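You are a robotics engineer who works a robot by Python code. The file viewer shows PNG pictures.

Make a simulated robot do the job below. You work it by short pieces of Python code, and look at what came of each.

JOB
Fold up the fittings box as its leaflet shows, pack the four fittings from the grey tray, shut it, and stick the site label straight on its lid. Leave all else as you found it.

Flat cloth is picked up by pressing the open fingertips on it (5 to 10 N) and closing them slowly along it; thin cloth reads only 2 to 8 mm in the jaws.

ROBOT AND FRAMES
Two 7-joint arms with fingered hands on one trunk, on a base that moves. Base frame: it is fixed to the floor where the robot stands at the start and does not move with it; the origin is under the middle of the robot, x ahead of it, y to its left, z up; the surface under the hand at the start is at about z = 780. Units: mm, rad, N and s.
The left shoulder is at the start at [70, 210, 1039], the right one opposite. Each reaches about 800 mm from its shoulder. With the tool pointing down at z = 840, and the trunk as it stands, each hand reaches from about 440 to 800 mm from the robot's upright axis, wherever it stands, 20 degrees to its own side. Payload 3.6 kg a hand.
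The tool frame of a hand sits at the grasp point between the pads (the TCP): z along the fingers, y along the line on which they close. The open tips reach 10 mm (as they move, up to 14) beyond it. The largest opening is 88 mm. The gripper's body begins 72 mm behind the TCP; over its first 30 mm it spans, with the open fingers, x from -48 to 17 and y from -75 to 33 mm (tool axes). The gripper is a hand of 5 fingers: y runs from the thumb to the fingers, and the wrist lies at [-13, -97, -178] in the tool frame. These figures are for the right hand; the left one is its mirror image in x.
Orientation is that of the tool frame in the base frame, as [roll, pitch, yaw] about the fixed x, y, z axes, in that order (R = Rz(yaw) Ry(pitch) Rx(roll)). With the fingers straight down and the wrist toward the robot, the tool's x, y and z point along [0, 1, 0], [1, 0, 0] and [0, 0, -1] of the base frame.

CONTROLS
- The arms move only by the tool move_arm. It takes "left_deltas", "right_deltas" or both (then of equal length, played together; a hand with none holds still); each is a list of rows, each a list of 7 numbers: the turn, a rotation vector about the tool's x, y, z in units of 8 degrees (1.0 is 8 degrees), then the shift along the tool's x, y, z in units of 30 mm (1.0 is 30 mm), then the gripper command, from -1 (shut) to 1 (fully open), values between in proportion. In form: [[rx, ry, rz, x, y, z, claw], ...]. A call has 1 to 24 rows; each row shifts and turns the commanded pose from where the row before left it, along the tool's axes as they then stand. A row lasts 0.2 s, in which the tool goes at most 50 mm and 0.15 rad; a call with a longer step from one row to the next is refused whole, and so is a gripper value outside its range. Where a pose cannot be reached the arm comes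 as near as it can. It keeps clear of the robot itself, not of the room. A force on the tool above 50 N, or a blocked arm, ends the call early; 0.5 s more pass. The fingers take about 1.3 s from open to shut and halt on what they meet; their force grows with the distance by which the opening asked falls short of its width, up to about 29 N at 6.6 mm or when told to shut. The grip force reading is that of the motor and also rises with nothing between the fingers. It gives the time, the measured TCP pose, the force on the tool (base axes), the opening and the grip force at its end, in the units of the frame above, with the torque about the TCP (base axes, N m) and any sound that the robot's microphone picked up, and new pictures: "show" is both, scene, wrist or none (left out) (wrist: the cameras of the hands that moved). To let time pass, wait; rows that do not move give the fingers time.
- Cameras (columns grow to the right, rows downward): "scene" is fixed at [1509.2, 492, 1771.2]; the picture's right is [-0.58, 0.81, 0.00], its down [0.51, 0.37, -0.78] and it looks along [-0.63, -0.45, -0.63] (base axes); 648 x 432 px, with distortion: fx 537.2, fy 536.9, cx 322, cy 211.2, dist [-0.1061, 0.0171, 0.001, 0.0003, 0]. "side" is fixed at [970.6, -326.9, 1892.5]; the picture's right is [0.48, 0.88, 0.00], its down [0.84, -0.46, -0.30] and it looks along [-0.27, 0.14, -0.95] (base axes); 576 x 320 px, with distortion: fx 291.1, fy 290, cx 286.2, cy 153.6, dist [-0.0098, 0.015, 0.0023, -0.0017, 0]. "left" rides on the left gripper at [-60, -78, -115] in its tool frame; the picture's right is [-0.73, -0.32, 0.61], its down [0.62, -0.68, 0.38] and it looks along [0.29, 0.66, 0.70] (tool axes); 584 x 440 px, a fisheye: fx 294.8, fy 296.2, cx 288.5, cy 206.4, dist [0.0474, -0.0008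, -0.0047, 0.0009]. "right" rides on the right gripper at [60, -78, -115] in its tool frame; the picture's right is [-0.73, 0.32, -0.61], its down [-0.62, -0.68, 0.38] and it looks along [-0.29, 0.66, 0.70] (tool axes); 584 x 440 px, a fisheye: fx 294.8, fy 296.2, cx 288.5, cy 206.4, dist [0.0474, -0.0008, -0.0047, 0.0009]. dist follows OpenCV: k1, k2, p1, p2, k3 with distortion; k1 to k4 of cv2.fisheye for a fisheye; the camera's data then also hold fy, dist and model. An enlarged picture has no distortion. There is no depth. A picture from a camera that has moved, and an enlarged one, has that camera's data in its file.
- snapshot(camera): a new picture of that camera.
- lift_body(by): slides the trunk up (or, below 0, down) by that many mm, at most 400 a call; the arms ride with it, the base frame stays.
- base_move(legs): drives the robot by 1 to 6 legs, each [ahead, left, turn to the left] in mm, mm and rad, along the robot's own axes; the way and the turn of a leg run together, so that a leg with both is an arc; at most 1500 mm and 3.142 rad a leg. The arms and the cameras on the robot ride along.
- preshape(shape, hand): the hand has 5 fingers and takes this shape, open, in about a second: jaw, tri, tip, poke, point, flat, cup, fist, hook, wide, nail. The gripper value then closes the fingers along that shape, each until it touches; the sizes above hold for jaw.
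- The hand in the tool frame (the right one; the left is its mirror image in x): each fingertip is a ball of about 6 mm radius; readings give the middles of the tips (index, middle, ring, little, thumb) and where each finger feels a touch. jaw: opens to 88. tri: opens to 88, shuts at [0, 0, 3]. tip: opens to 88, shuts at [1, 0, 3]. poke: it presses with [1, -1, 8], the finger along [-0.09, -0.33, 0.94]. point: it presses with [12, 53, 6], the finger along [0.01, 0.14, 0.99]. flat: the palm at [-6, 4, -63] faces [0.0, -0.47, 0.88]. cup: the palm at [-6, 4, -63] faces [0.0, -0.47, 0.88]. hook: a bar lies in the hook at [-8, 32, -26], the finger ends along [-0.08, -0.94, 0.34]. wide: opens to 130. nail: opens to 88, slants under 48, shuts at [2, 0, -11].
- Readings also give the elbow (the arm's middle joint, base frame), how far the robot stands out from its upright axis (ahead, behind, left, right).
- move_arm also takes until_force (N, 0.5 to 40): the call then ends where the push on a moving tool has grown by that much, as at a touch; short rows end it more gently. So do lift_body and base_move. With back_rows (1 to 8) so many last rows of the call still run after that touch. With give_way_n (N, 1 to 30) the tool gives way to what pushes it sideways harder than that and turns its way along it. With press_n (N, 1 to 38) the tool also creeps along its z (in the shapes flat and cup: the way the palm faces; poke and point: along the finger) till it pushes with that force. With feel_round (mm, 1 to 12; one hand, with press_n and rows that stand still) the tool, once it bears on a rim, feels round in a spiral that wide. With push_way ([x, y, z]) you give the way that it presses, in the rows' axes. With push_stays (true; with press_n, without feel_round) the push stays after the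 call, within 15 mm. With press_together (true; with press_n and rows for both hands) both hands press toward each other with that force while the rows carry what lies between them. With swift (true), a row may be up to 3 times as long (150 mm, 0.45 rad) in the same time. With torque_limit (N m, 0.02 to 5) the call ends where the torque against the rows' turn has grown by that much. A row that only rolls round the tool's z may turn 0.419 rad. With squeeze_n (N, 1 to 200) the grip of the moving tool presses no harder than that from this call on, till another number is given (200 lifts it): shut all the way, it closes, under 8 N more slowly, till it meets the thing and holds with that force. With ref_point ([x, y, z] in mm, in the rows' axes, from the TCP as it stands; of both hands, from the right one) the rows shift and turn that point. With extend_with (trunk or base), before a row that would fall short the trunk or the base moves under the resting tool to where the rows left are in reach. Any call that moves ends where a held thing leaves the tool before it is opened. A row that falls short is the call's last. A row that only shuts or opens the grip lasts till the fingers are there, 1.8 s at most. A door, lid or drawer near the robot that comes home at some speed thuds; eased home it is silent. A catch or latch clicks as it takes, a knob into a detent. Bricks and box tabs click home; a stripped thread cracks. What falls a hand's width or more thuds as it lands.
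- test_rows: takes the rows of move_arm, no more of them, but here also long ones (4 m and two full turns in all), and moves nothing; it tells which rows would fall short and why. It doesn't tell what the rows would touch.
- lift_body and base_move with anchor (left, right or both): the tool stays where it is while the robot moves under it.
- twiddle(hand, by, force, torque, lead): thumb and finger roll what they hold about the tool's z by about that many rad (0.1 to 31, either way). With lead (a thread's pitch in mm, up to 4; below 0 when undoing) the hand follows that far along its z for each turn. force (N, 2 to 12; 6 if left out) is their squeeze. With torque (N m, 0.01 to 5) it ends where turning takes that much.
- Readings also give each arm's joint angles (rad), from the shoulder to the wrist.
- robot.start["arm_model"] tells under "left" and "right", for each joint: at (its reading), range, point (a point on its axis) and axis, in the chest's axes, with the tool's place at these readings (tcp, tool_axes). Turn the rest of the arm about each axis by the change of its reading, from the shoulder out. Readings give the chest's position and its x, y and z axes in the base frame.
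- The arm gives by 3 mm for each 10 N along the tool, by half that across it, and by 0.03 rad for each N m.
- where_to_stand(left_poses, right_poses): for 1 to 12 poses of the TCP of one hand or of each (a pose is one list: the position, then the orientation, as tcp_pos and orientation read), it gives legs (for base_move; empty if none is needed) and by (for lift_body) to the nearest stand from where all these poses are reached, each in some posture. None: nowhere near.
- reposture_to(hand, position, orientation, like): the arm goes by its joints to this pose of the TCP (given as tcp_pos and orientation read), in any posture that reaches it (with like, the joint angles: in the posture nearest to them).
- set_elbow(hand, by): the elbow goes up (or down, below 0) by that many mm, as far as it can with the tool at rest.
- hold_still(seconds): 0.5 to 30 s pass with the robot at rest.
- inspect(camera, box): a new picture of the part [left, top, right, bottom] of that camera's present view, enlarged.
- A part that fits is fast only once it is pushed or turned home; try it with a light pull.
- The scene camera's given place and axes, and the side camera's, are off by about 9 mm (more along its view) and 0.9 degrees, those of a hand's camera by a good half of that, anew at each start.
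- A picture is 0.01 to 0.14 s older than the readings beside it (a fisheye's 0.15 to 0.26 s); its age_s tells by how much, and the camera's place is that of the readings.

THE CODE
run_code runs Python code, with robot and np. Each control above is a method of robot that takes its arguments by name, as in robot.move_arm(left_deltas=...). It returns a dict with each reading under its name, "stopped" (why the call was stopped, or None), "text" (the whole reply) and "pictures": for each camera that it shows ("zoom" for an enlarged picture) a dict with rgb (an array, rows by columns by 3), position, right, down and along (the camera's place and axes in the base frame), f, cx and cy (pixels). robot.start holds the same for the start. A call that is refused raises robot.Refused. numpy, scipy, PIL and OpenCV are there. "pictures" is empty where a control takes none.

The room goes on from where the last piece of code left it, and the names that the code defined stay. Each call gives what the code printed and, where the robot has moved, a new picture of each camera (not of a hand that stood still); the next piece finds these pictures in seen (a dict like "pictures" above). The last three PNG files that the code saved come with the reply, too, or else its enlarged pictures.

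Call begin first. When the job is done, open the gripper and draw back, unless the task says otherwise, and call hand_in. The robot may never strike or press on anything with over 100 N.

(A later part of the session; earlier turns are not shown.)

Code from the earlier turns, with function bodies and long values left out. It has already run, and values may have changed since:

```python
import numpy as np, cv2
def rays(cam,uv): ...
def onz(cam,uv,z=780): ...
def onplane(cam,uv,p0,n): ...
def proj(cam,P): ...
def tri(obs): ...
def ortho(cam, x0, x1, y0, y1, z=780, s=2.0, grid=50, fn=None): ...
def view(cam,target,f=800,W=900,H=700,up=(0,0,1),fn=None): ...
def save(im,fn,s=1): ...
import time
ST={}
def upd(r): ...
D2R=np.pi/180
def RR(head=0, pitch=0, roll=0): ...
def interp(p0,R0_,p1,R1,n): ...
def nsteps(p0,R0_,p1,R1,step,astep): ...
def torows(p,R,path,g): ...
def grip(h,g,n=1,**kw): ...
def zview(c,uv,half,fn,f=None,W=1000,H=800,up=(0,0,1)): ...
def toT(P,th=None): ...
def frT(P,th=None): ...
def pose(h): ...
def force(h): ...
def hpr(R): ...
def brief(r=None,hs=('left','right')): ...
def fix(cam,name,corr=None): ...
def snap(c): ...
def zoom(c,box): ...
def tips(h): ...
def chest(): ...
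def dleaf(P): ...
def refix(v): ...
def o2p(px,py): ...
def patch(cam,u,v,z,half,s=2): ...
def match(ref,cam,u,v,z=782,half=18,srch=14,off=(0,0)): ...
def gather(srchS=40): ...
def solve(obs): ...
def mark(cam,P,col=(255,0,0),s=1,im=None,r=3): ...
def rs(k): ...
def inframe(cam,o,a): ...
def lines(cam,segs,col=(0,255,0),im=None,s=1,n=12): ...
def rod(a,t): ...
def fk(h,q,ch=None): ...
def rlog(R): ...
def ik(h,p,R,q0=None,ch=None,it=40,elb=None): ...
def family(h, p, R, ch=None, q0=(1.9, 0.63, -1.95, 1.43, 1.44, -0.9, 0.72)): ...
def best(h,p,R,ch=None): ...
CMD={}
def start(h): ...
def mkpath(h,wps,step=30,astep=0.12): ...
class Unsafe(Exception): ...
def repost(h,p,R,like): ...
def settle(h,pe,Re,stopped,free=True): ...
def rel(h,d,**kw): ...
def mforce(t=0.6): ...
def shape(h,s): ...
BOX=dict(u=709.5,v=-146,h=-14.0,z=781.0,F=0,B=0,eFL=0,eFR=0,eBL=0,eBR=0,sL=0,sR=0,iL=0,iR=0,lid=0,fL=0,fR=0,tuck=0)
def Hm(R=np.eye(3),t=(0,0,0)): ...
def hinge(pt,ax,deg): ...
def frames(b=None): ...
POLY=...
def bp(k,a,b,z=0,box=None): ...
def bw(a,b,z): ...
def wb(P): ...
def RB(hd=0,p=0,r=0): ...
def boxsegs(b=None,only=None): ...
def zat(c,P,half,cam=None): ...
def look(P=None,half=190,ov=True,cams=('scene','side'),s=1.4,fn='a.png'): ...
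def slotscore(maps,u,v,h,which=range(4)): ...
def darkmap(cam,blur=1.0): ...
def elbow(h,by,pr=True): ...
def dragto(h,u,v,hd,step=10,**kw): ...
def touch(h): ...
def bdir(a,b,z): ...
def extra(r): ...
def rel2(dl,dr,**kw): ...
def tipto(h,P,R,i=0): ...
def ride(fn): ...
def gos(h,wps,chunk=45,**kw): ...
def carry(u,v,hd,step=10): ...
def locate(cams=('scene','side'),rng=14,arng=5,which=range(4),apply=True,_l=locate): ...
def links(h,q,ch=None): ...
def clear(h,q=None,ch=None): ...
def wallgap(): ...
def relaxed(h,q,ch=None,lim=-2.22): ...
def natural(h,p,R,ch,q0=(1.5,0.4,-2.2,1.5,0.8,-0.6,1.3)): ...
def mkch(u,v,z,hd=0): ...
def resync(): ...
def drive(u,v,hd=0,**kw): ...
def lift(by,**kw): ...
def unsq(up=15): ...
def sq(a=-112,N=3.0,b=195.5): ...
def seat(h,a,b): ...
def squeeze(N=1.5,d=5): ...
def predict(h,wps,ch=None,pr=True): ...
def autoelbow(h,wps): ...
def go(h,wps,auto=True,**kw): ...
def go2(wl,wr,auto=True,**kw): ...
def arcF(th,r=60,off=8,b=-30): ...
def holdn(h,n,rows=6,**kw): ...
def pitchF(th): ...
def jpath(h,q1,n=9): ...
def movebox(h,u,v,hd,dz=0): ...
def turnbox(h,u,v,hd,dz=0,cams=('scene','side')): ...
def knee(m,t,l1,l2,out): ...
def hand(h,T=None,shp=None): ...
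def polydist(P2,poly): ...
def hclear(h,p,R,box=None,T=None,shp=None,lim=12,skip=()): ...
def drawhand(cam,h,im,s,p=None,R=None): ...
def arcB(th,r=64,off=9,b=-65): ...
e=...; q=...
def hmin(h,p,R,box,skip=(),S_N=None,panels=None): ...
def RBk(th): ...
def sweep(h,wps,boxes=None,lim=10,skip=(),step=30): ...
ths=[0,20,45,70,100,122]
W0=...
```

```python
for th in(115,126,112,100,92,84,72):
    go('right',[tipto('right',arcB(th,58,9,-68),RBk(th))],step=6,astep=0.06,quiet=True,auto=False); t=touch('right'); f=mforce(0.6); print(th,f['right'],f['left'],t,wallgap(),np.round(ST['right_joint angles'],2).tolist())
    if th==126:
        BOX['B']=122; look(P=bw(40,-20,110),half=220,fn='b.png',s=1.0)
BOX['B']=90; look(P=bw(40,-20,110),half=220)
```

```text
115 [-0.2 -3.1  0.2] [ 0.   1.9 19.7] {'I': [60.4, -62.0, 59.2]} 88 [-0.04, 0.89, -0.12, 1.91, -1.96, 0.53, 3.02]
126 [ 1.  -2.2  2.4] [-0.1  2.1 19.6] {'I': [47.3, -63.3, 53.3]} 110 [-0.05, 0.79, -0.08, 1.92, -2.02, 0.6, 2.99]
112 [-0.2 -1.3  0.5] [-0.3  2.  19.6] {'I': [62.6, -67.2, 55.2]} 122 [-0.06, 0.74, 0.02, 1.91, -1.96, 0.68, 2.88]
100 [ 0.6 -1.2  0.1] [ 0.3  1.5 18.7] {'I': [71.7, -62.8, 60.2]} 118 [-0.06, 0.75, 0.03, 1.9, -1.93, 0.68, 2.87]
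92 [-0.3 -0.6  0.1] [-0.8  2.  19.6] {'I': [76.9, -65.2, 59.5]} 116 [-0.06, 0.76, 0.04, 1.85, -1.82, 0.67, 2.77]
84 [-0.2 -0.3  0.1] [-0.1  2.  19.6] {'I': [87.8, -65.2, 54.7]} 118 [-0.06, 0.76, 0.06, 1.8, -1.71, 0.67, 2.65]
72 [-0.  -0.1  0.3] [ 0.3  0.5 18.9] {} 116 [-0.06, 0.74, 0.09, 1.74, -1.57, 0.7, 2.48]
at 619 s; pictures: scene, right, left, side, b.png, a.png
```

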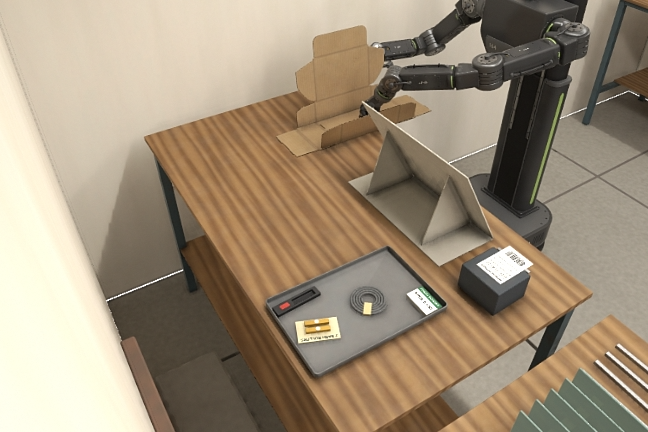

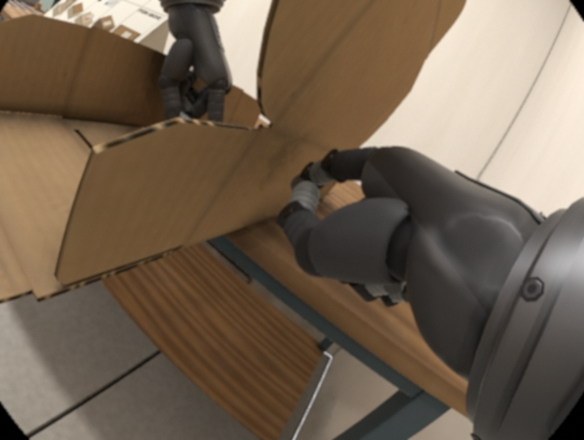

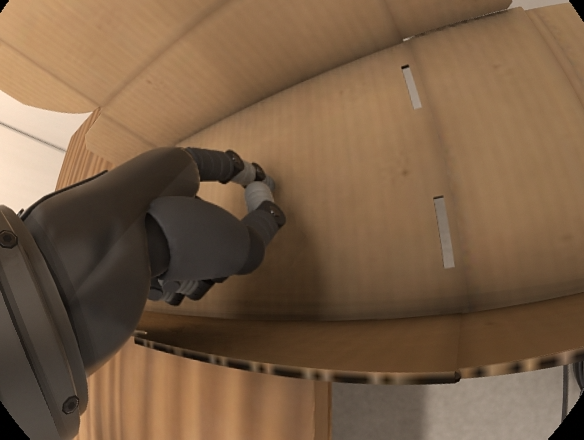

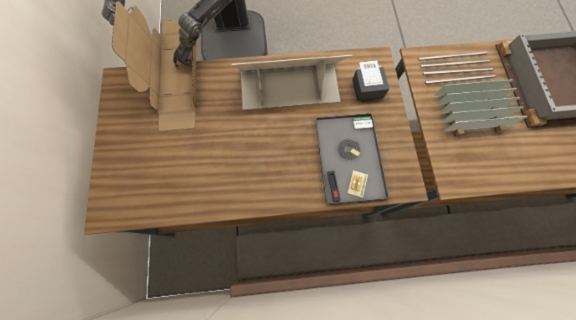

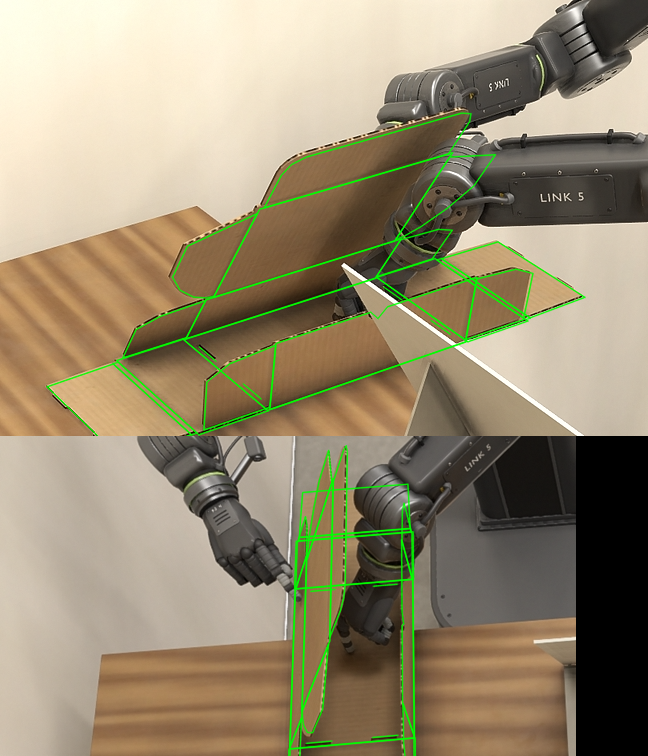

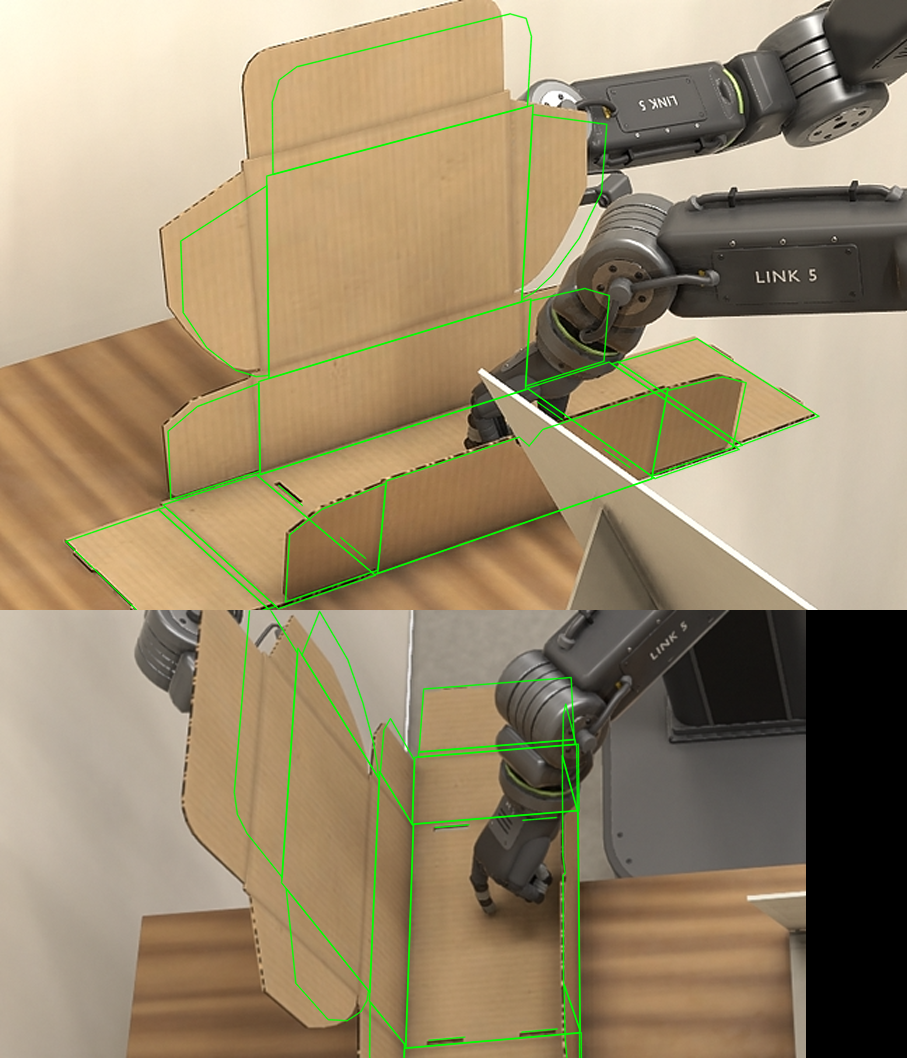

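```python
lib16=r'''
def gradmap(cam):
    g=cv2.GaussianBlur(cam['rgb'].astype(np.float32),(0,0),1.3); g=np.log(g+12)
    return cv2.Sobel(g,cv2.CV_32F,1,0)/8,cv2.Sobel(g,cv2.CV_32F,0,1)/8
def edgescore(cams,b,panels,zoff=-1.5):
    T=frames(b); tot=0
    A=[];D=[]
    for k in panels:
        V=np.array(POLY[k],float);W=np.roll(V,-1,0)
        for v,w in zip(V,W):
            L=np.linalg.norm(w-v); n=max(1,int(L/5)); t=(np.arange(n)+.5)/n
            for z in(0,-3):
                P=np.c_[v+np.outer(t,w-v),np.full(n,z),np.ones(n)]@T[k].T; A.append(P[:,:3]); D.append(np.tile(T[k][:3,:3]@np.r_[(w-v)/L,0],(n,1)))
    A=np.vstack(A);D=np.vstack(D)
    for cam,(gx,gy) in cams:
        u=proj(cam,A); d=proj(cam,A+D)-u; d/=np.linalg.norm(d,axis=1,keepdims=True)+1e-9
        ok=(u[:,0]>1)&(u[:,1]>1)&(u[:,0]<gx.shape[1]-2)&(u[:,1]<gx.shape[0]-2)
        if not ok.any(): continue
        x=u[ok,0].astype(np.float32)[None];y=u[ok,1].astype(np.float32)[None]
        a=cv2.remap(gx,x,y,cv2.INTER_LINEAR)[0];c=cv2.remap(gy,x,y,cv2.INTER_LINEAR)[0]
        nn=np.abs(a*d[ok,1:2]-c*d[ok,0:1]).max(1); tt=np.abs(a*d[ok,0:1]+c*d[ok,1:2]).max(1)
        tot+=np.clip(nn-tt,0,0.05).sum()
    return tot
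AFF={'F':['F','eFL','eFR'],'B':['B','eBL','eBR'],'lid':['lid','fL','fR','tuck'],'tuck':['tuck'],'fL':['fL'],'fR':['fR'],'sL':['sL','iL'],'sR':['sR','iR'],'iL':['iL'],'iR':['iR'],'eFL':['eFL'],'eFR':['eFR'],'eBL':['eBL'],'eBR':['eBR']}
def getcams(cams=('scene','side'),half=230,P=None):
    cs=[zat(c,bw(20,0,90) if P is None else P,half) if c in('scene','side') else snap(c) for c in cams]
    return [(c,gradmap(c)) for c in cs]
def fit(keys,rng=10,cams=('scene','side'),CS=None,pr=True):
    CS=CS or getcams(cams); out={}
    for k in keys:
        r=rng
        if isinstance(k,tuple): k,r=k
        pan=AFF.get(k) or list(POLY); st=1.0 if k!='h' else 0.4
        xs=BOX[k]+np.arange(-r,r+.01,st); sc=np.array([[edgescore([c],{**BOX,k:x},pan) for c in CS] for x in xs])
        s=np.convolve(np.pad(sc.sum(1),1,mode='edge'),[.25,.5,.25],'valid'); i=int(np.argmax(s))
        d=0 if i in(0,len(s)-1) else (s[i-1]-s[i+1])/(2*(s[i-1]-2*s[i]+s[i+1])-1e-9)
        BOX[k]=float(xs[i]+d*st); out[k]=(round(BOX[k],1),[round(float(xs[j]),0) for j in sc.argmax(0)])
    if pr: print(out)
    save(np.zeros((4,4,3),np.uint8),'z.png')
    return CS
'''
exec(lib16)
for th in(100,130,100,72):
    go('right',[tipto('right',arcB(th,58,9,-68),RBk(th))],step=6,astep=0.06,quiet=True,auto=False); t=touch('right'); f=mforce(0.6); print(th,f['right'],f['left'],t,wallgap())
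BOX.update(B=88,F=86); fit(['F','B','lid','tuck']); look(P=bw(40,-20,110),half=220)
```

```text
100 [-0.4 -1.4  0.1] [ 0.1  2.  19.6] {'I': [71.7, -64.4, 57.6]} 116
130 [ 1.2 -3.3  2. ] [ 0.3  1.8 19.3] {'I': [45.7, -65.2, 48.3]} 164
100 [ 0.  -0.4 -0.2] [ 0.4  1.4 19.2] {'I': [70.1, -65.2, 56.7]} 150
72 [ 0.1 -0.   0.1] [-0.4  1.6 19.6] {} 123
{'F': (88.2, [89.0, 77.0]), 'B': (93.7, [94.0, 94.0]), 'lid': (-2.0, [-3.0, -1.0]), 'tuck': (-0.2, [-2.0, 2.0])}
at 628 s; pictures: scene, side, a.png
```

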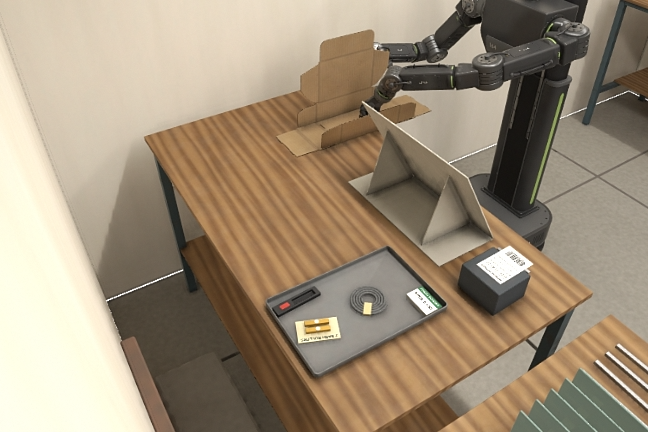

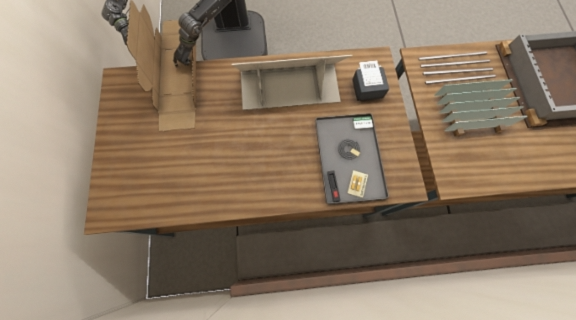

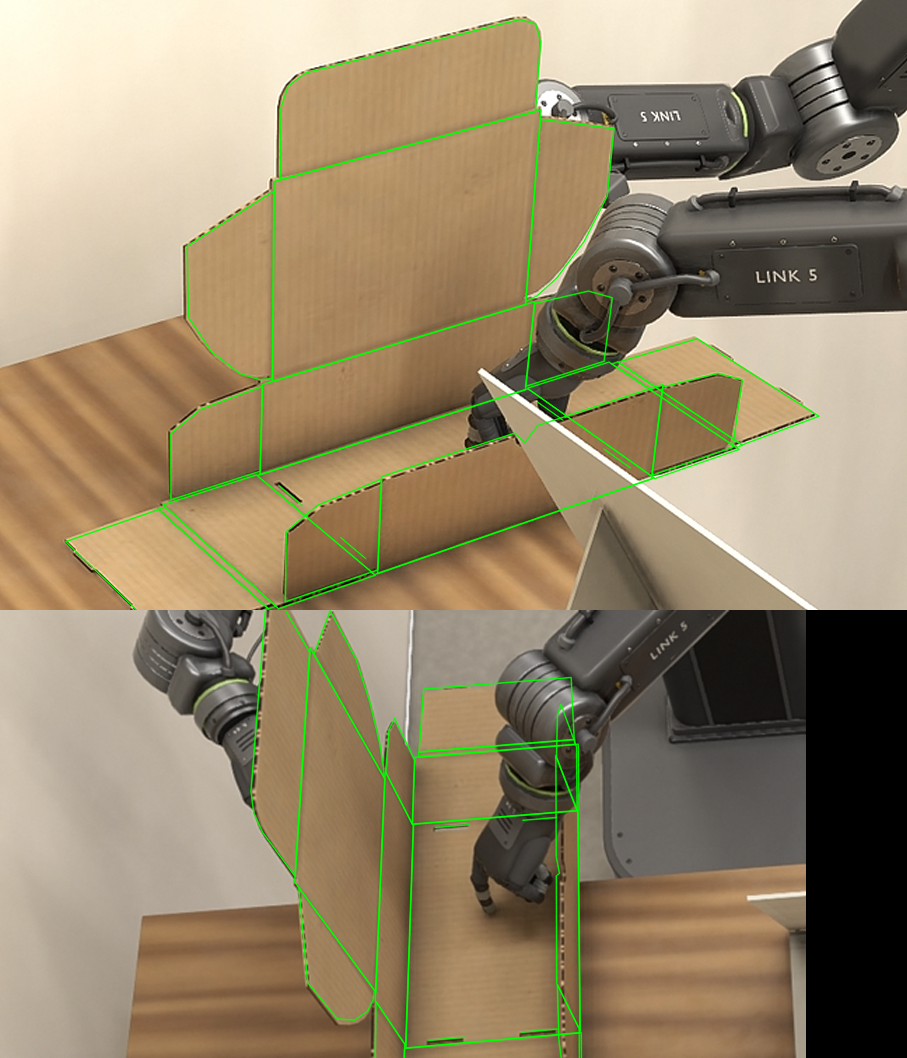

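```python
BOX.update(B=92.5,F=88,lid=-1.5,tuck=0)
def arcE(e,phi,r=56,off=8,z=55):
    # e: eFL,eFR,eBL,eBR ; fingertip centre on the ear's outer face
    sa=1 if e[1]=='B' else -1; sb=1 if e[2]=='L' else -1; t=phi*D2R
    return bw(sa*(79-r*np.sin(t)+off*np.cos(t)),sb*(120+r*np.cos(t)+off*np.sin(t)),z)
phis=[-8,15,40,65,90,110,124]
for o in((100,50,0),(95,55,0)):
    print(o); W=[tipto('right',bw(110,-150,55),RB(*o))]+[tipto('right',arcE('eBR',f),RB(*o)) for f in phis]
    sweep('right',W,[None]+[{'eBR':max(0,f)} for f in phis],lim=8,skip=('Id',))
```

```text
(100, 50, 0)
0 [-0.47, 0.3, 0.32, 2.05, -1.58, 0.34, 1.99] e0.001 [411, 135, 160] {}
1 [-0.55, 0.26, 0.32, 2.12, -1.56, 0.33, 1.94] e0.000 [432, 201, 255] {}
2 [-0.56, 0.23, 0.26, 2.16, -1.67, 0.29, 2.01] e0.000 [414, 223, 258] {}
3 [-0.53, 0.19, 0.21, 2.17, -1.85, 0.29, 2.12] e0.000 [390, 239, 250] {}
4 [-0.46, 0.11, 0.18, 2.15, -2.0, 0.34, 2.19] e0.000 [366, 263, 233] {}
5 [-0.38, 0.06, 0.17, 2.11, -2.08, 0.38, 2.22] e0.000 [347, 273, 211] {}
6 [-0.31, 0.05, 0.18, 2.06, -2.11, 0.4, 2.23] e0.000 [338, 273, 192] {}
7 [-0.26, 0.05, 0.18, 2.02, -2.12, 0.41, 2.24] e0.000 [336, 269, 179] {'Rp/eBR': -3, 'Rm/eBR': -3, 'Rp/B': 1, 'Rm/B': 1, 'Mm/eBR': 4, 'Mp/eBR': 4, 'Im/eBR': 6, 'Lp/B': 7, 'Lm/B': 7, 'Lp/eBR': 7, 'Lm/eBR': 7, 'cam/iR': 8}
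(95, 55, 0)
0 [-0.45, 0.15, 0.33, 2.02, -1.39, 0.32, 1.68] e0.000 [409, 135, 156] {}
1 [-0.52, 0.09, 0.34, 2.09, -1.36, 0.34, 1.61] e0.000 [428, 221, 256] {}
2 [-0.54, 0.06, 0.28, 2.12, -1.41, 0.31, 1.61] e0.000 [410, 243, 259] {'Im/eBR': 7}
3 [-0.53, 0.05, 0.2, 2.13, -1.49, 0.24, 1.64] e0.000 [387, 266, 251] {'Tb/iR': 8}
4 [-0.48, 0.07, 0.13, 2.11, -1.66, 0.17, 1.79] e0.000 [363, 274, 234] {'Tb/iR': 8}
5 [-0.4, 0.04, 0.12, 2.06, -1.84, 0.2, 1.93] e0.000 [343, 287, 211] {'ring/iR': 5, 'Tb/iR': 8}
6 [-0.33, 0.0, 0.14, 2.02, -1.9, 0.24, 1.96] e0.000 [334, 293, 192] {'cam/iR': -6, 'ring/iR': 0, 'Tb/sR': 8}
7 [-0.28, 0.0, 0.15, 1.98, -1.92, 0.25, 1.98] e0.001 [332, 288, 179] {'cam/iR': -8, 'ring/iR': -1, 'Rp/eBR': 1, 'Rm/eBR': 1, 'wrist/iR': 3, 'Rp/B': 5, 'Rm/B': 5, 'Mm/eBR': 7, 'Im/eBR': 7, 'Mp/eBR': 7, 'Tb/sR': 8}
at 628 s; pictures: none, as the robot has not moved
```

```python
def REb(f): return RB(np.interp(f,[0,70,124],[100,98,86]),np.interp(f,[0,124],[50,44]),0)
W=[tipto('right',arcE('eBR',f,z=58),REb(f)) for f in phis]
sweep('right',[tipto('right',bw(110,-150,58),REb(0))]+W,[None]+[{'eBR':max(0,f)} for f in phis],lim=6,skip=('Id',))
go('right',[tipto('right',bw(110,-150,58),REb(0))],auto=False,step=15,quiet=True)
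for f,w in zip(phis,W):
    go('right',[w],step=7,quiet=True,auto=False); t=touch('right'); ff=mforce(0.6); print(f,ff['right'],t)
for f in(100,80,65): go('right',[tipto('right',arcE('eBR',f,z=58),REb(f))],step=8,quiet=True,auto=False)
BOX['eBR']=90; fit([('eBR',20),'B']); look(P=bw(20,-80,60),half=150)
```

```text
0 [-0.47, 0.31, 0.31, 2.06, -1.6, 0.34, 2.02] e0.001 [411, 135, 160] {}
1 [-0.56, 0.27, 0.32, 2.13, -1.58, 0.32, 1.97] e0.000 [432, 201, 256] {}
2 [-0.57, 0.24, 0.26, 2.18, -1.79, 0.29, 2.13] e0.001 [415, 222, 259] {}
3 [-0.52, 0.12, 0.23, 2.21, -2.05, 0.36, 2.28] e0.000 [391, 251, 253] {}
4 [-0.45, 0.01, 0.22, 2.21, -2.22, 0.46, 2.34] e0.000 [368, 272, 238] {}
5 [-0.36, -0.16, 0.22, 2.2, -2.43, 0.51, 2.38] e0.000 [347, 299, 220] {}
6 [-0.29, -0.29, 0.24, 2.18, -2.58, 0.53, 2.4] e0.000 [336, 316, 204] {}
7 [-0.23, -0.36, 0.26, 2.15, -2.67, 0.54, 2.4] e0.000 [332, 325, 193] {}
-8 [0.  0.3 0. ] {}
15 [-0.2 -0.8  0.4] {'I': [68.1, -169.8, 57.1]}
40 [-0.5 -1.7 -0.1] {'I': [44.1, -159.9, 57.0]}
65 [-3.  -3.8  0.9] {'I': [31.9, -152.3, 52.4]}
90 [-9.2 -3.5  4.3] {'T': [23.7, -166.6, 49.6]}
110 [-14.4   0.2   9.7] {'T': [18.8, -147.7, 53.8]}
  >> right hand out of reach, approached as far as the arm can: row 1 (row 1: the arm would meet the robot's body; short by 5.0 mm and 0.017 rad)
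124 [-17.2   2.6  12.4] {'T': [17.5, -149.1, 52.2]}
{'eBR': (103.9, [104.0, 92.0]), 'B': (102.5, [102.0, 102.0])}
at 647 s; pictures: scene, right, left, side, a.png
```

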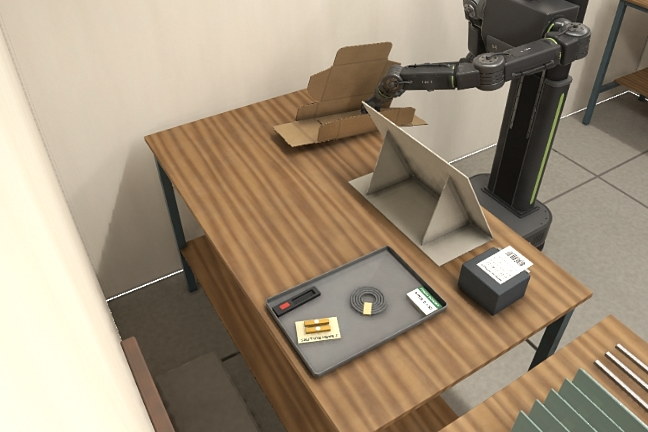

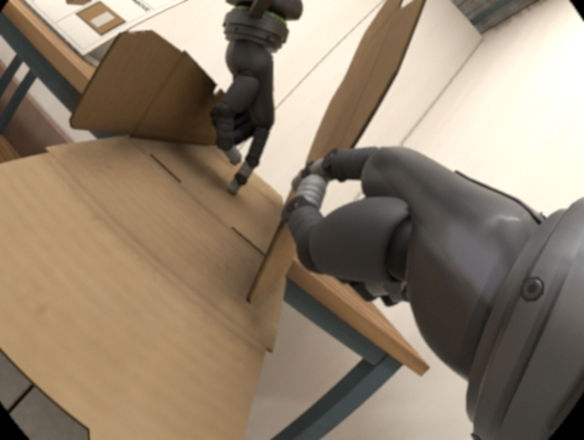

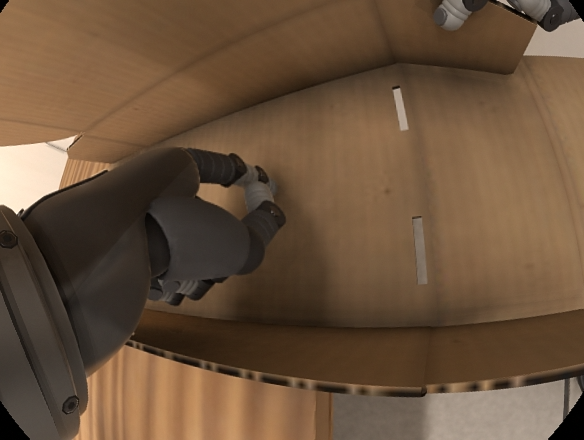

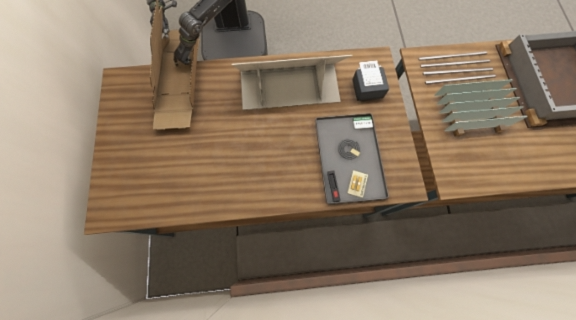

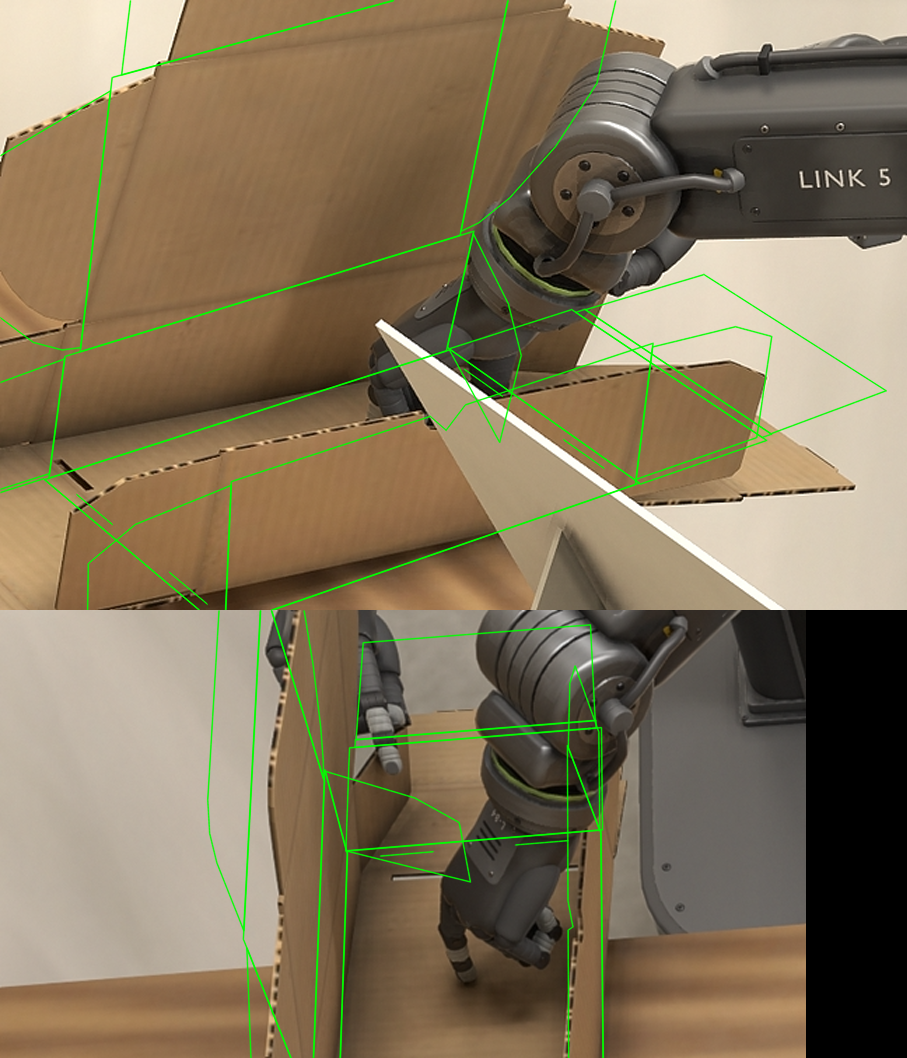

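```python
print(mforce(),touch('right'),touch('left')); brief(); print(wb(tips('right')),wb(tips('left')[0]))
save(zoom('right',[100,0,420,340]),'a.png',1.5); save(zoom('left',[340,0,584,200]),'b.png',1.3); save(zoom('scene',[260,30,440,170]),'c.png',1.4)
```

```text
{'left': array([-1.1,  0. , 22.2]), 'right': array([-0. ,  2.4,  6. ])} {'I': [39.3, -155.5, 51.2], 'T': [33.6, -186.6, 31.9]} {'I': [3.9, -18.8, 3.9]}
left [ 187.3 -262.   799. ] hpr [-60.4  -7.8  -0.3] F [-0.7  0.3 20.2] w 80.6 gf 0.0 elb [ -35.    8. 1046.]
right [  46.5 -363.   794.1] hpr [ 8.8 46.1 -0.5] F [0.2 2.  6. ] w 80.1 gf 0.1 elb [-438. -391.  828.]
[[  34.7 -147.    45.5]
 [  63.6 -216.5   40.3]
 [  77.9 -218.8   41.9]
 [  86.9 -220.2   44.3]
 [  35.6 -179.5   47.7]] [  1.9 -22.4   9. ]
at 647 s; pictures: scene, left, side, a.png, b.png, c.png
```

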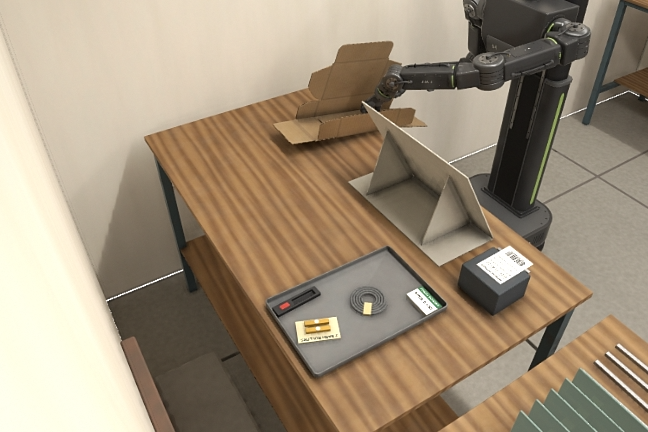

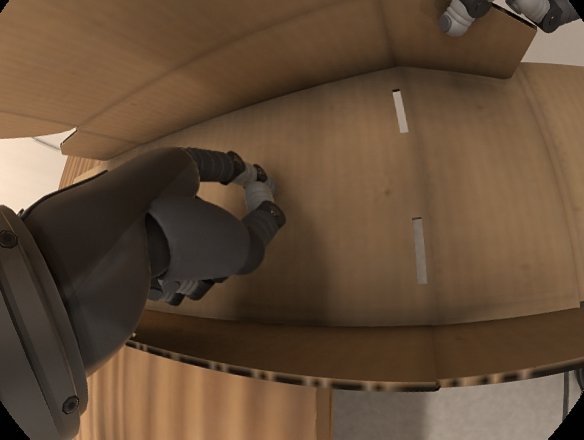

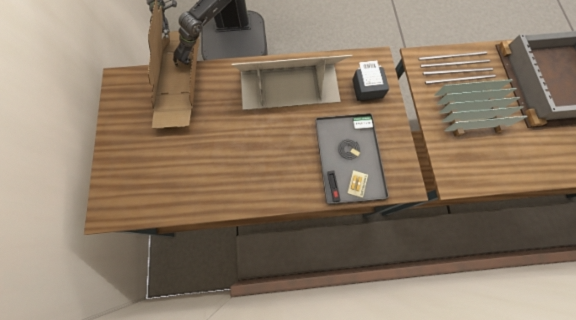

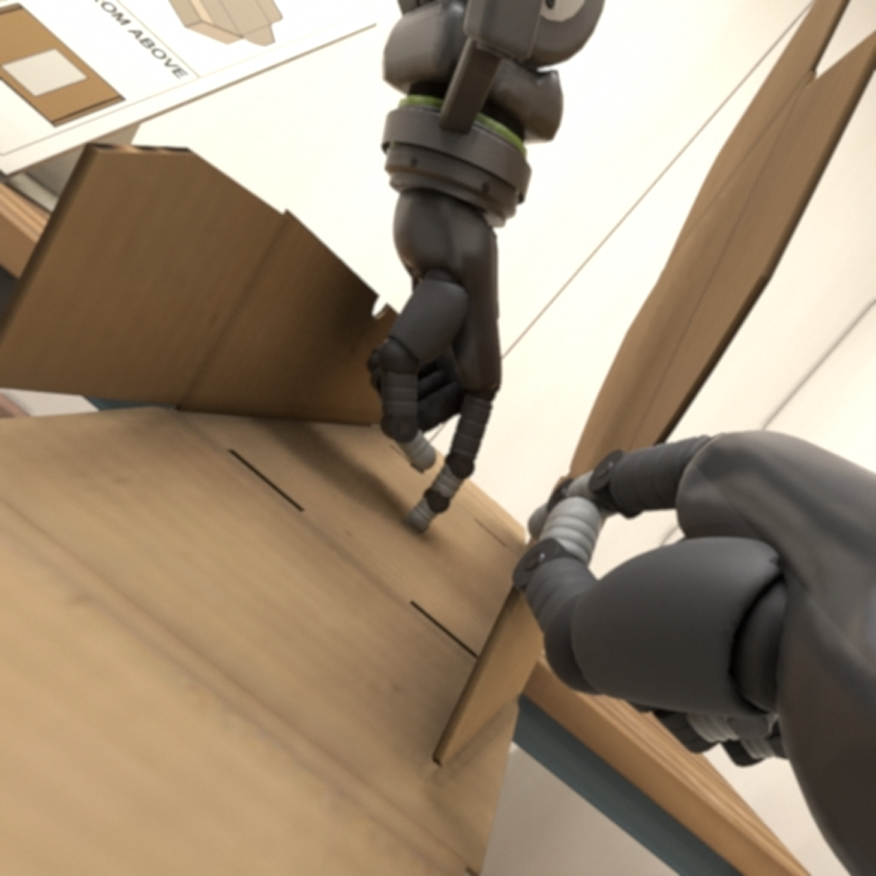

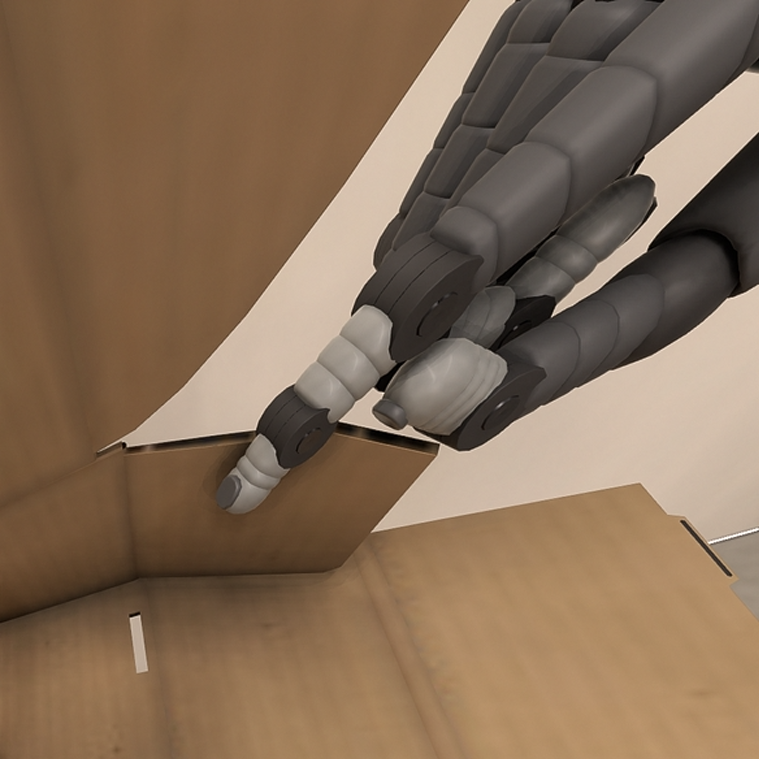

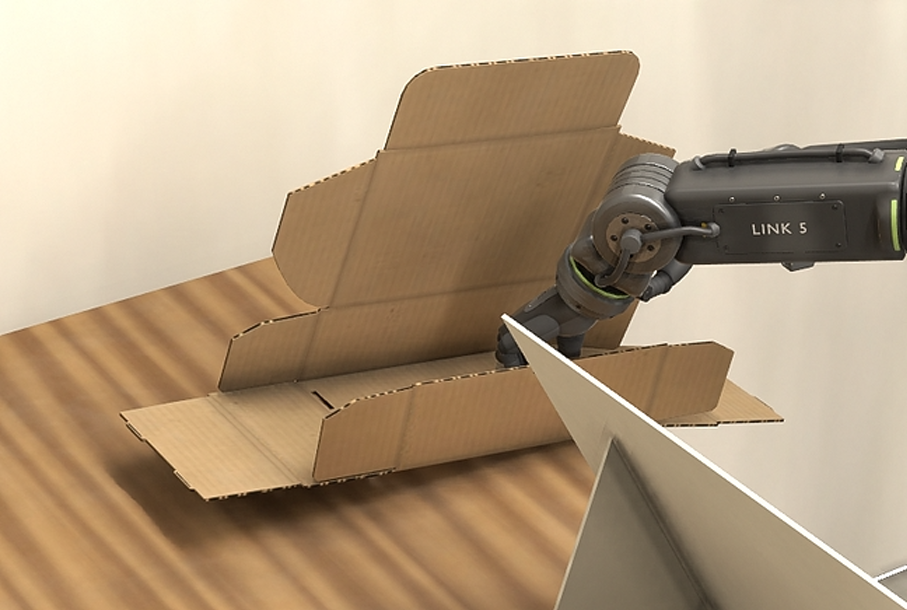

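```python
BOX.update(B=95,eBR=30)
CMD['right']=pose('right')
for i in range(7):
    rel('right',bdir(-1,-3,8),quiet=True,auto=False,step=4); t=touch('right'); f=mforce(0.6); print(i,f['right'],f['left'],t)
locate(cams=('side','left'),rng=8,arng=4)
BOX.update(eBR=15); fit([('B',12),'lid',('eBR',30),'F',('sR',15),('sL',5)]); look(P=bw(20,-60,60),half=200)
```

```text
0 [1.7 1.2 3.2] [-1.5  0.7 17.6] {'I': [38.9, -155.7, 56.0], 'T': [34.2, -183.8, 41.3]}
1 [-0.2  0.4  1.5] [-1.8  2.4 19.7] {'I': [38.1, -158.6, 65.4], 'T': [35.0, -181.3, 53.3]}
2 [-0.1  0.2  0.1] [-2.6  2.8 19.7] {}
3 [ 0.7 -0.2  0.1] [-3.5  4.3 20.1] {}
4 [-0.2  0.1  0.2] [-2.9  3.9 19.3] {}
5 [-0.2  0.  -0.2] [-2.4  4.2 19.8] {}
6 [0.2 0.1 0.2] [-2.9  3.6 19.8] {}
box [ 232.2 -301.   -85.2] score 0.66 [('side', [-0.1, -0.5, -0.3]), ('left', [1.4, 7.7, 1.6])]
{'B': (102.0, [88.0, 103.0]), 'lid': (7.0, [-12.0, 8.0]), 'eBR': (-7.2, [41.0, -7.0]), 'F': (95.8, [98.0, 89.0]), 'sR': (-11.3, [-12.0, 5.0]), 'sL': (-1.9, [-2.0, -2.0])}
at 660 s; pictures: scene, right, left, side, a.png
```

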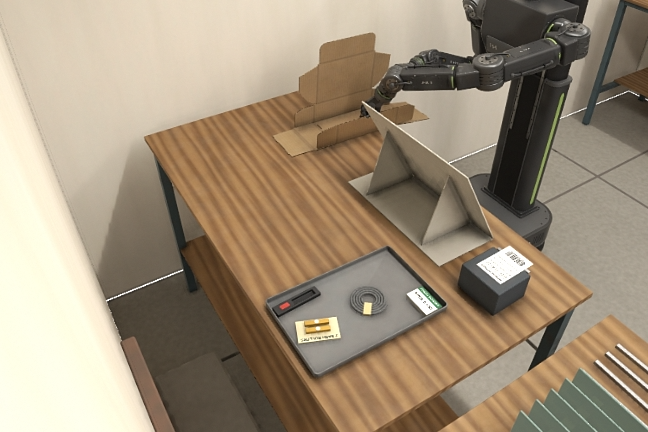

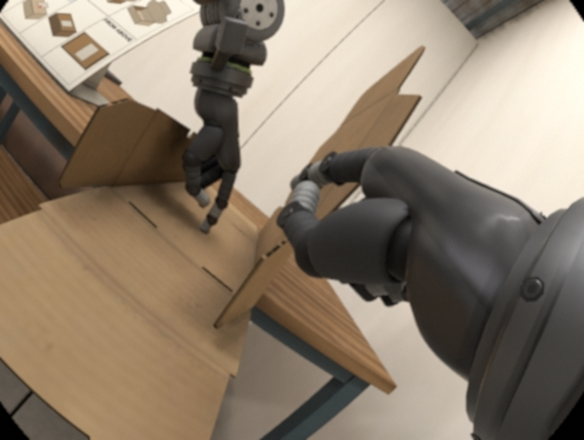

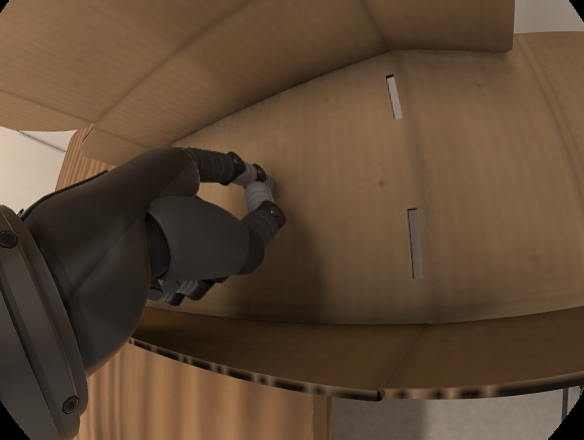

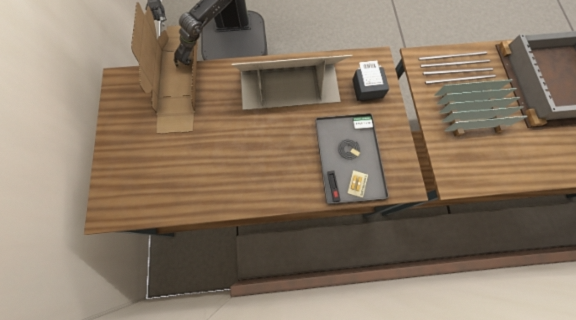

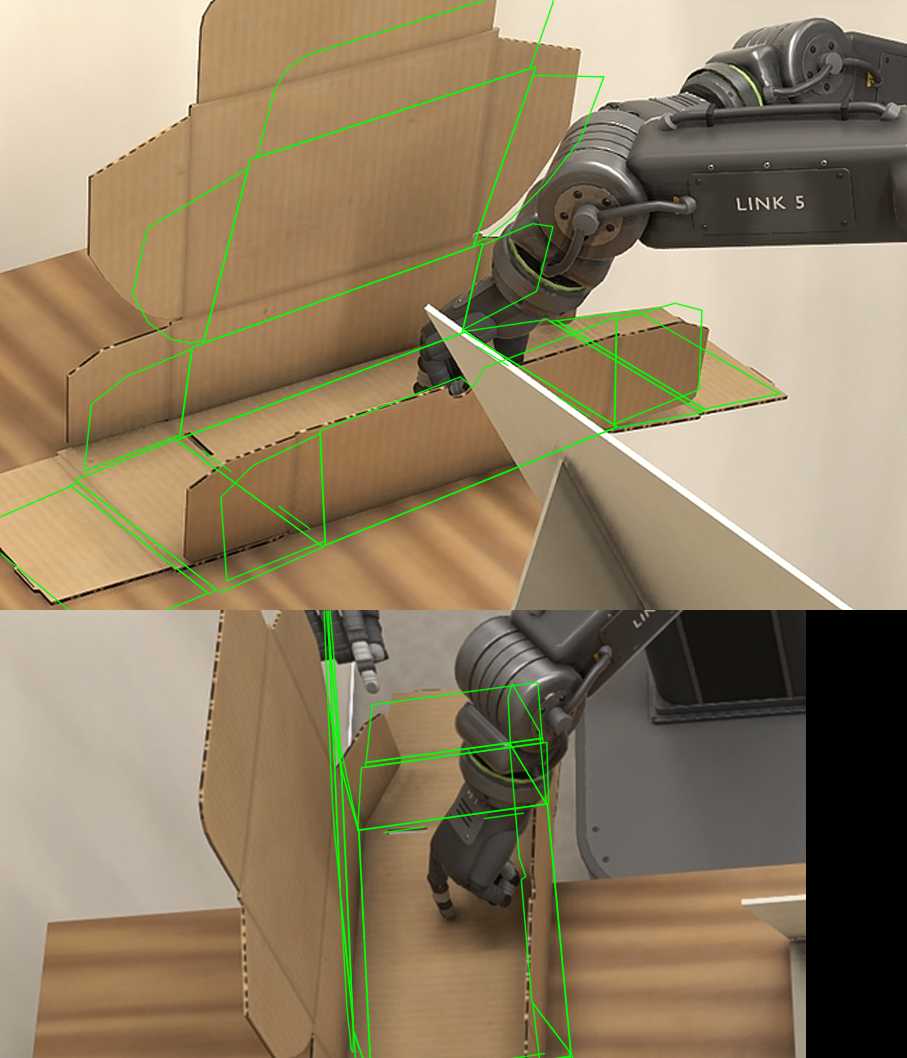

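```python
from scipy.optimize import minimize
def fitpose(CS=None,panels=None,rng=8,arng=3,pr=True):
    CS=CS or getcams(); panels=panels or ['bot','F','eFL','eBL','sL','iL']
    f=lambda x:-edgescore(CS,{**BOX,'u':x[0],'v':x[1],'h':x[2]},panels)
    c=np.array([BOX['u'],BOX['v'],BOX['h']]); G=[c+[a,b,d] for a in np.arange(-rng,rng+.1,4) for b in np.arange(-rng,rng+.1,4) for d in np.arange(-arng,arng+.1,1.5)]
    sc=[f(g) for g in G]; R=[]
    for i in np.argsort(sc)[:3]:
        r=minimize(f,G[i],method='Nelder-Mead',options=dict(initial_simplex=G[i]+np.vstack([np.zeros(3),np.diag([2,2,.8])]),xatol=.1,fatol=1e-2,maxfev=80)); R.append((r.fun,r.x))
    x=min(R,key=lambda r:r[0])[1]; BOX.update(u=x[0],v=x[1],h=x[2])
    if pr: print('pose',x,[round(-r[0],1) for r in R])
    return CS
BOX.update(u=222,v=-311,h=-92.5,B=92,lid=-1.5,F=88,sR=0,sL=0,eBR=25)
t0=time.time();CS=fitpose(); fit([('B',8),('lid',6),('eBR',25),('F',5),('sR',20)],CS=CS); print(time.time()-t0); look(P=bw(20,-60,60),half=200,cams=('scene','side'))
save(lines(snap('left'),boxsegs(),s=1.3),'b.png')
```

```text
pose [ 234.9 -310.2  -92. ] [np.float64(49.4), np.float64(49.4), np.float64(48.3)]
{'B': (97.6, [98.0, 98.0]), 'lid': (-2.4, [-4.0, -2.0]), 'eBR': (20.1, [6.0, 21.0]), 'F': (85.6, [86.0, 83.0]), 'sR': (-6.7, [-7.0, -8.0])}
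5.167232036590576
at 660 s; pictures: a.png, b.png
```

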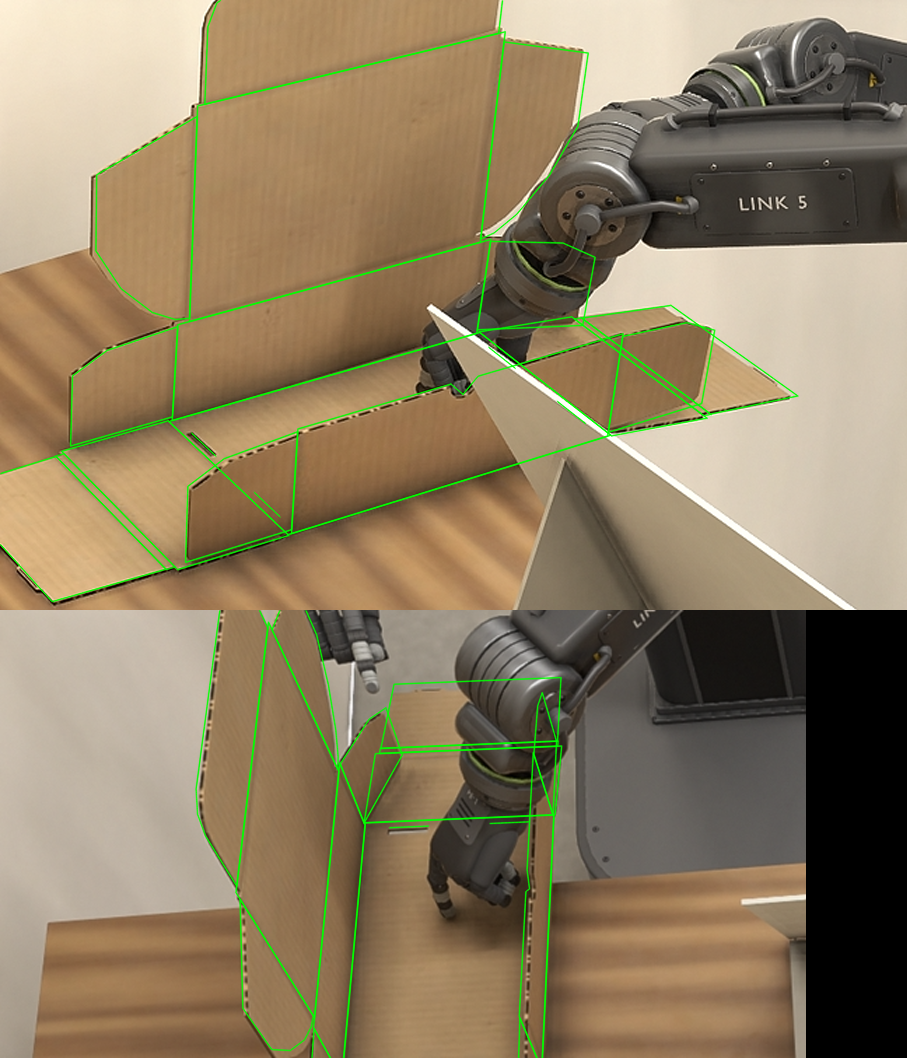

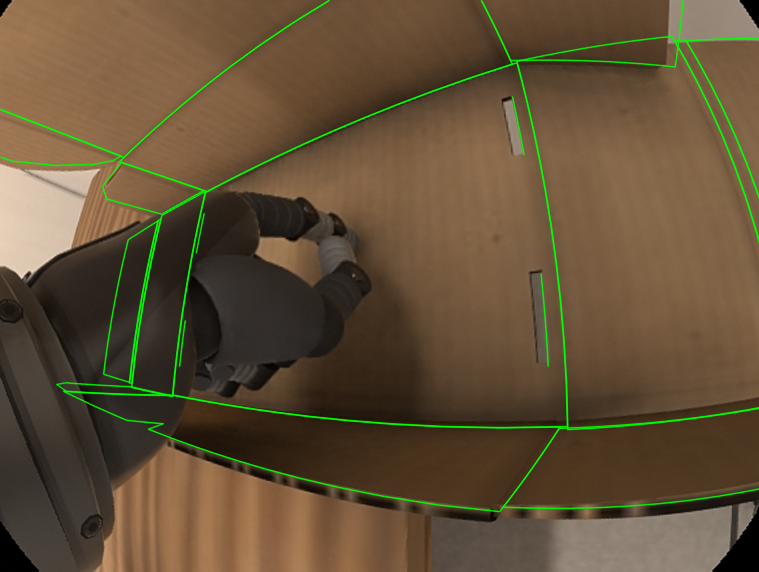

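```python
lib17=r'''
class TooHard(Exception): pass
def push(h,w,fmax,label='',step=6,astep=0.06,pr=True):
    r=go(h,[w],step=step,astep=astep,quiet=True,auto=False); t=touch(h); f=mforce(0.5); fb=frames()['bot'][:3,:3].T@f[h]
    if pr: print(label,'Fbox',fb,t)
    if r['stopped'] or np.linalg.norm(fb)>fmax: raise TooHard(f'{label} {fb}')
    return fb
def Q(h): return np.round(ST[h+'_joint angles'],2).tolist()
'''
exec(lib17)
rel('right',bdir(0,-25,35),quiet=True,auto=False)
rel('left',(0,0,60),quiet=True); go('left',[tipto('left',bw(-60,0,130),RB(30,-10,0))],quiet=True)
drive(-470,-130)
q,e=ik('right',np.array([30,-400,900.]),RR(0,25,0),[0,0.1,0,2,0,-0.6,0]); print(Q('right'),np.round(q,2).tolist(),e); jpath('right',q); brief()
```

```text
Traceback (most recent call last):
  File "code93", line 12, in <module>
    rel('right',bdir(0,-25,35),quiet=True,auto=False)
    ~~~^^^^^^^^^^^^^^^^^^^^^^^^^^^^^^^^^^^^^^^^^^^^^^
Unsafe: right clearance 275 err 0.03256005898187204
at 660 s; pictures: none, as the robot has not moved
```

```python
print(Q('right'),Q('left'))
go('left',[tipto('left',bw(0,-20,110),start('left')[1]),tipto('left',bw(-70,-10,130),start('left')[1])],quiet=True,step=20)
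drive(-490,-130)
go('right',[(start('right')[0]+[20,0,20],None)],quiet=True,auto=False)
q,e=ik('right',np.array([0,-420,900.]),RR(0,25,0),[0,0.1,0,2,0,-0.6,0]); print(Q('right'),np.round(q,2).tolist(),e); jpath('right',q); brief()
```

```text
[-0.48, 0.05, 0.22, 2.4, -2.49, 0.55, 2.67] [1.36, -0.13, -1.66, 0.74, 1.58, -0.88, -0.2]
base T [-486.3 -132. ] hd 0.1 None {'leaf': 216, 'wall': 510, 'table': 234} {'leaf': 436, 'wall': 277, 'table': 350} 288
[-0.38, 0.02, 0.23, 2.42, -2.54, 0.67, 2.7] [0.04, 0.33, 0.22, 2.35, 0.36, -1.33, 0.09] 0.000214759549717137
  tip [  40. -245.  123.] tcp [ -45. -358.  868.] {'leaf': 426, 'wall': 278, 'table': 340}
  tip [  35. -244.  211.] tcp [ -29. -354.  946.] {'leaf': 434, 'wall': 274, 'table': 341}
  tip [  64. -252.  280.] tcp [ -26. -379. 1011.] {'leaf': 473, 'wall': 266, 'table': 347}
  tip [ 116. -255.  319.] tcp [ -25. -424. 1048.] {'leaf': 516, 'wall': 255, 'table': 350}
  tip [ 170. -244.  321.] tcp [ -18. -470. 1050.] {'leaf': 521, 'wall': 236, 'table': 348}
  tip [ 205. -219.  291.] tcp [  -4. -498. 1022.] {'leaf': 520, 'wall': 208, 'table': 339}
  tip [ 206. -190.  240.] tcp [  11. -497.  978.] {'leaf': 511, 'wall': 209, 'table': 328}
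  tip [ 169. -173.  185.] tcp [  16. -467.  933.] {'leaf': 493, 'wall': 209, 'table': 319}
  tip [ 105. -184.  140.] tcp [  -0. -420.  900.] {'leaf': 454, 'wall': 198, 'table': 317}
left [ 122.6 -190.1  911.2] hpr [-60.2 -10.5   0.1] F [-0.3 -0.5  0.1] w 0.1 gf 0.0 elb [-110.   73. 1105.]
right [ -44.6 -358.7  866.5] hpr [ 8.4 45.6 -0.2] F [0.2 0.4 0.2] w 0.0 gf 0.0 elb [-506. -355.  814.]
at 666 s; pictures: scene, right, left, side
```

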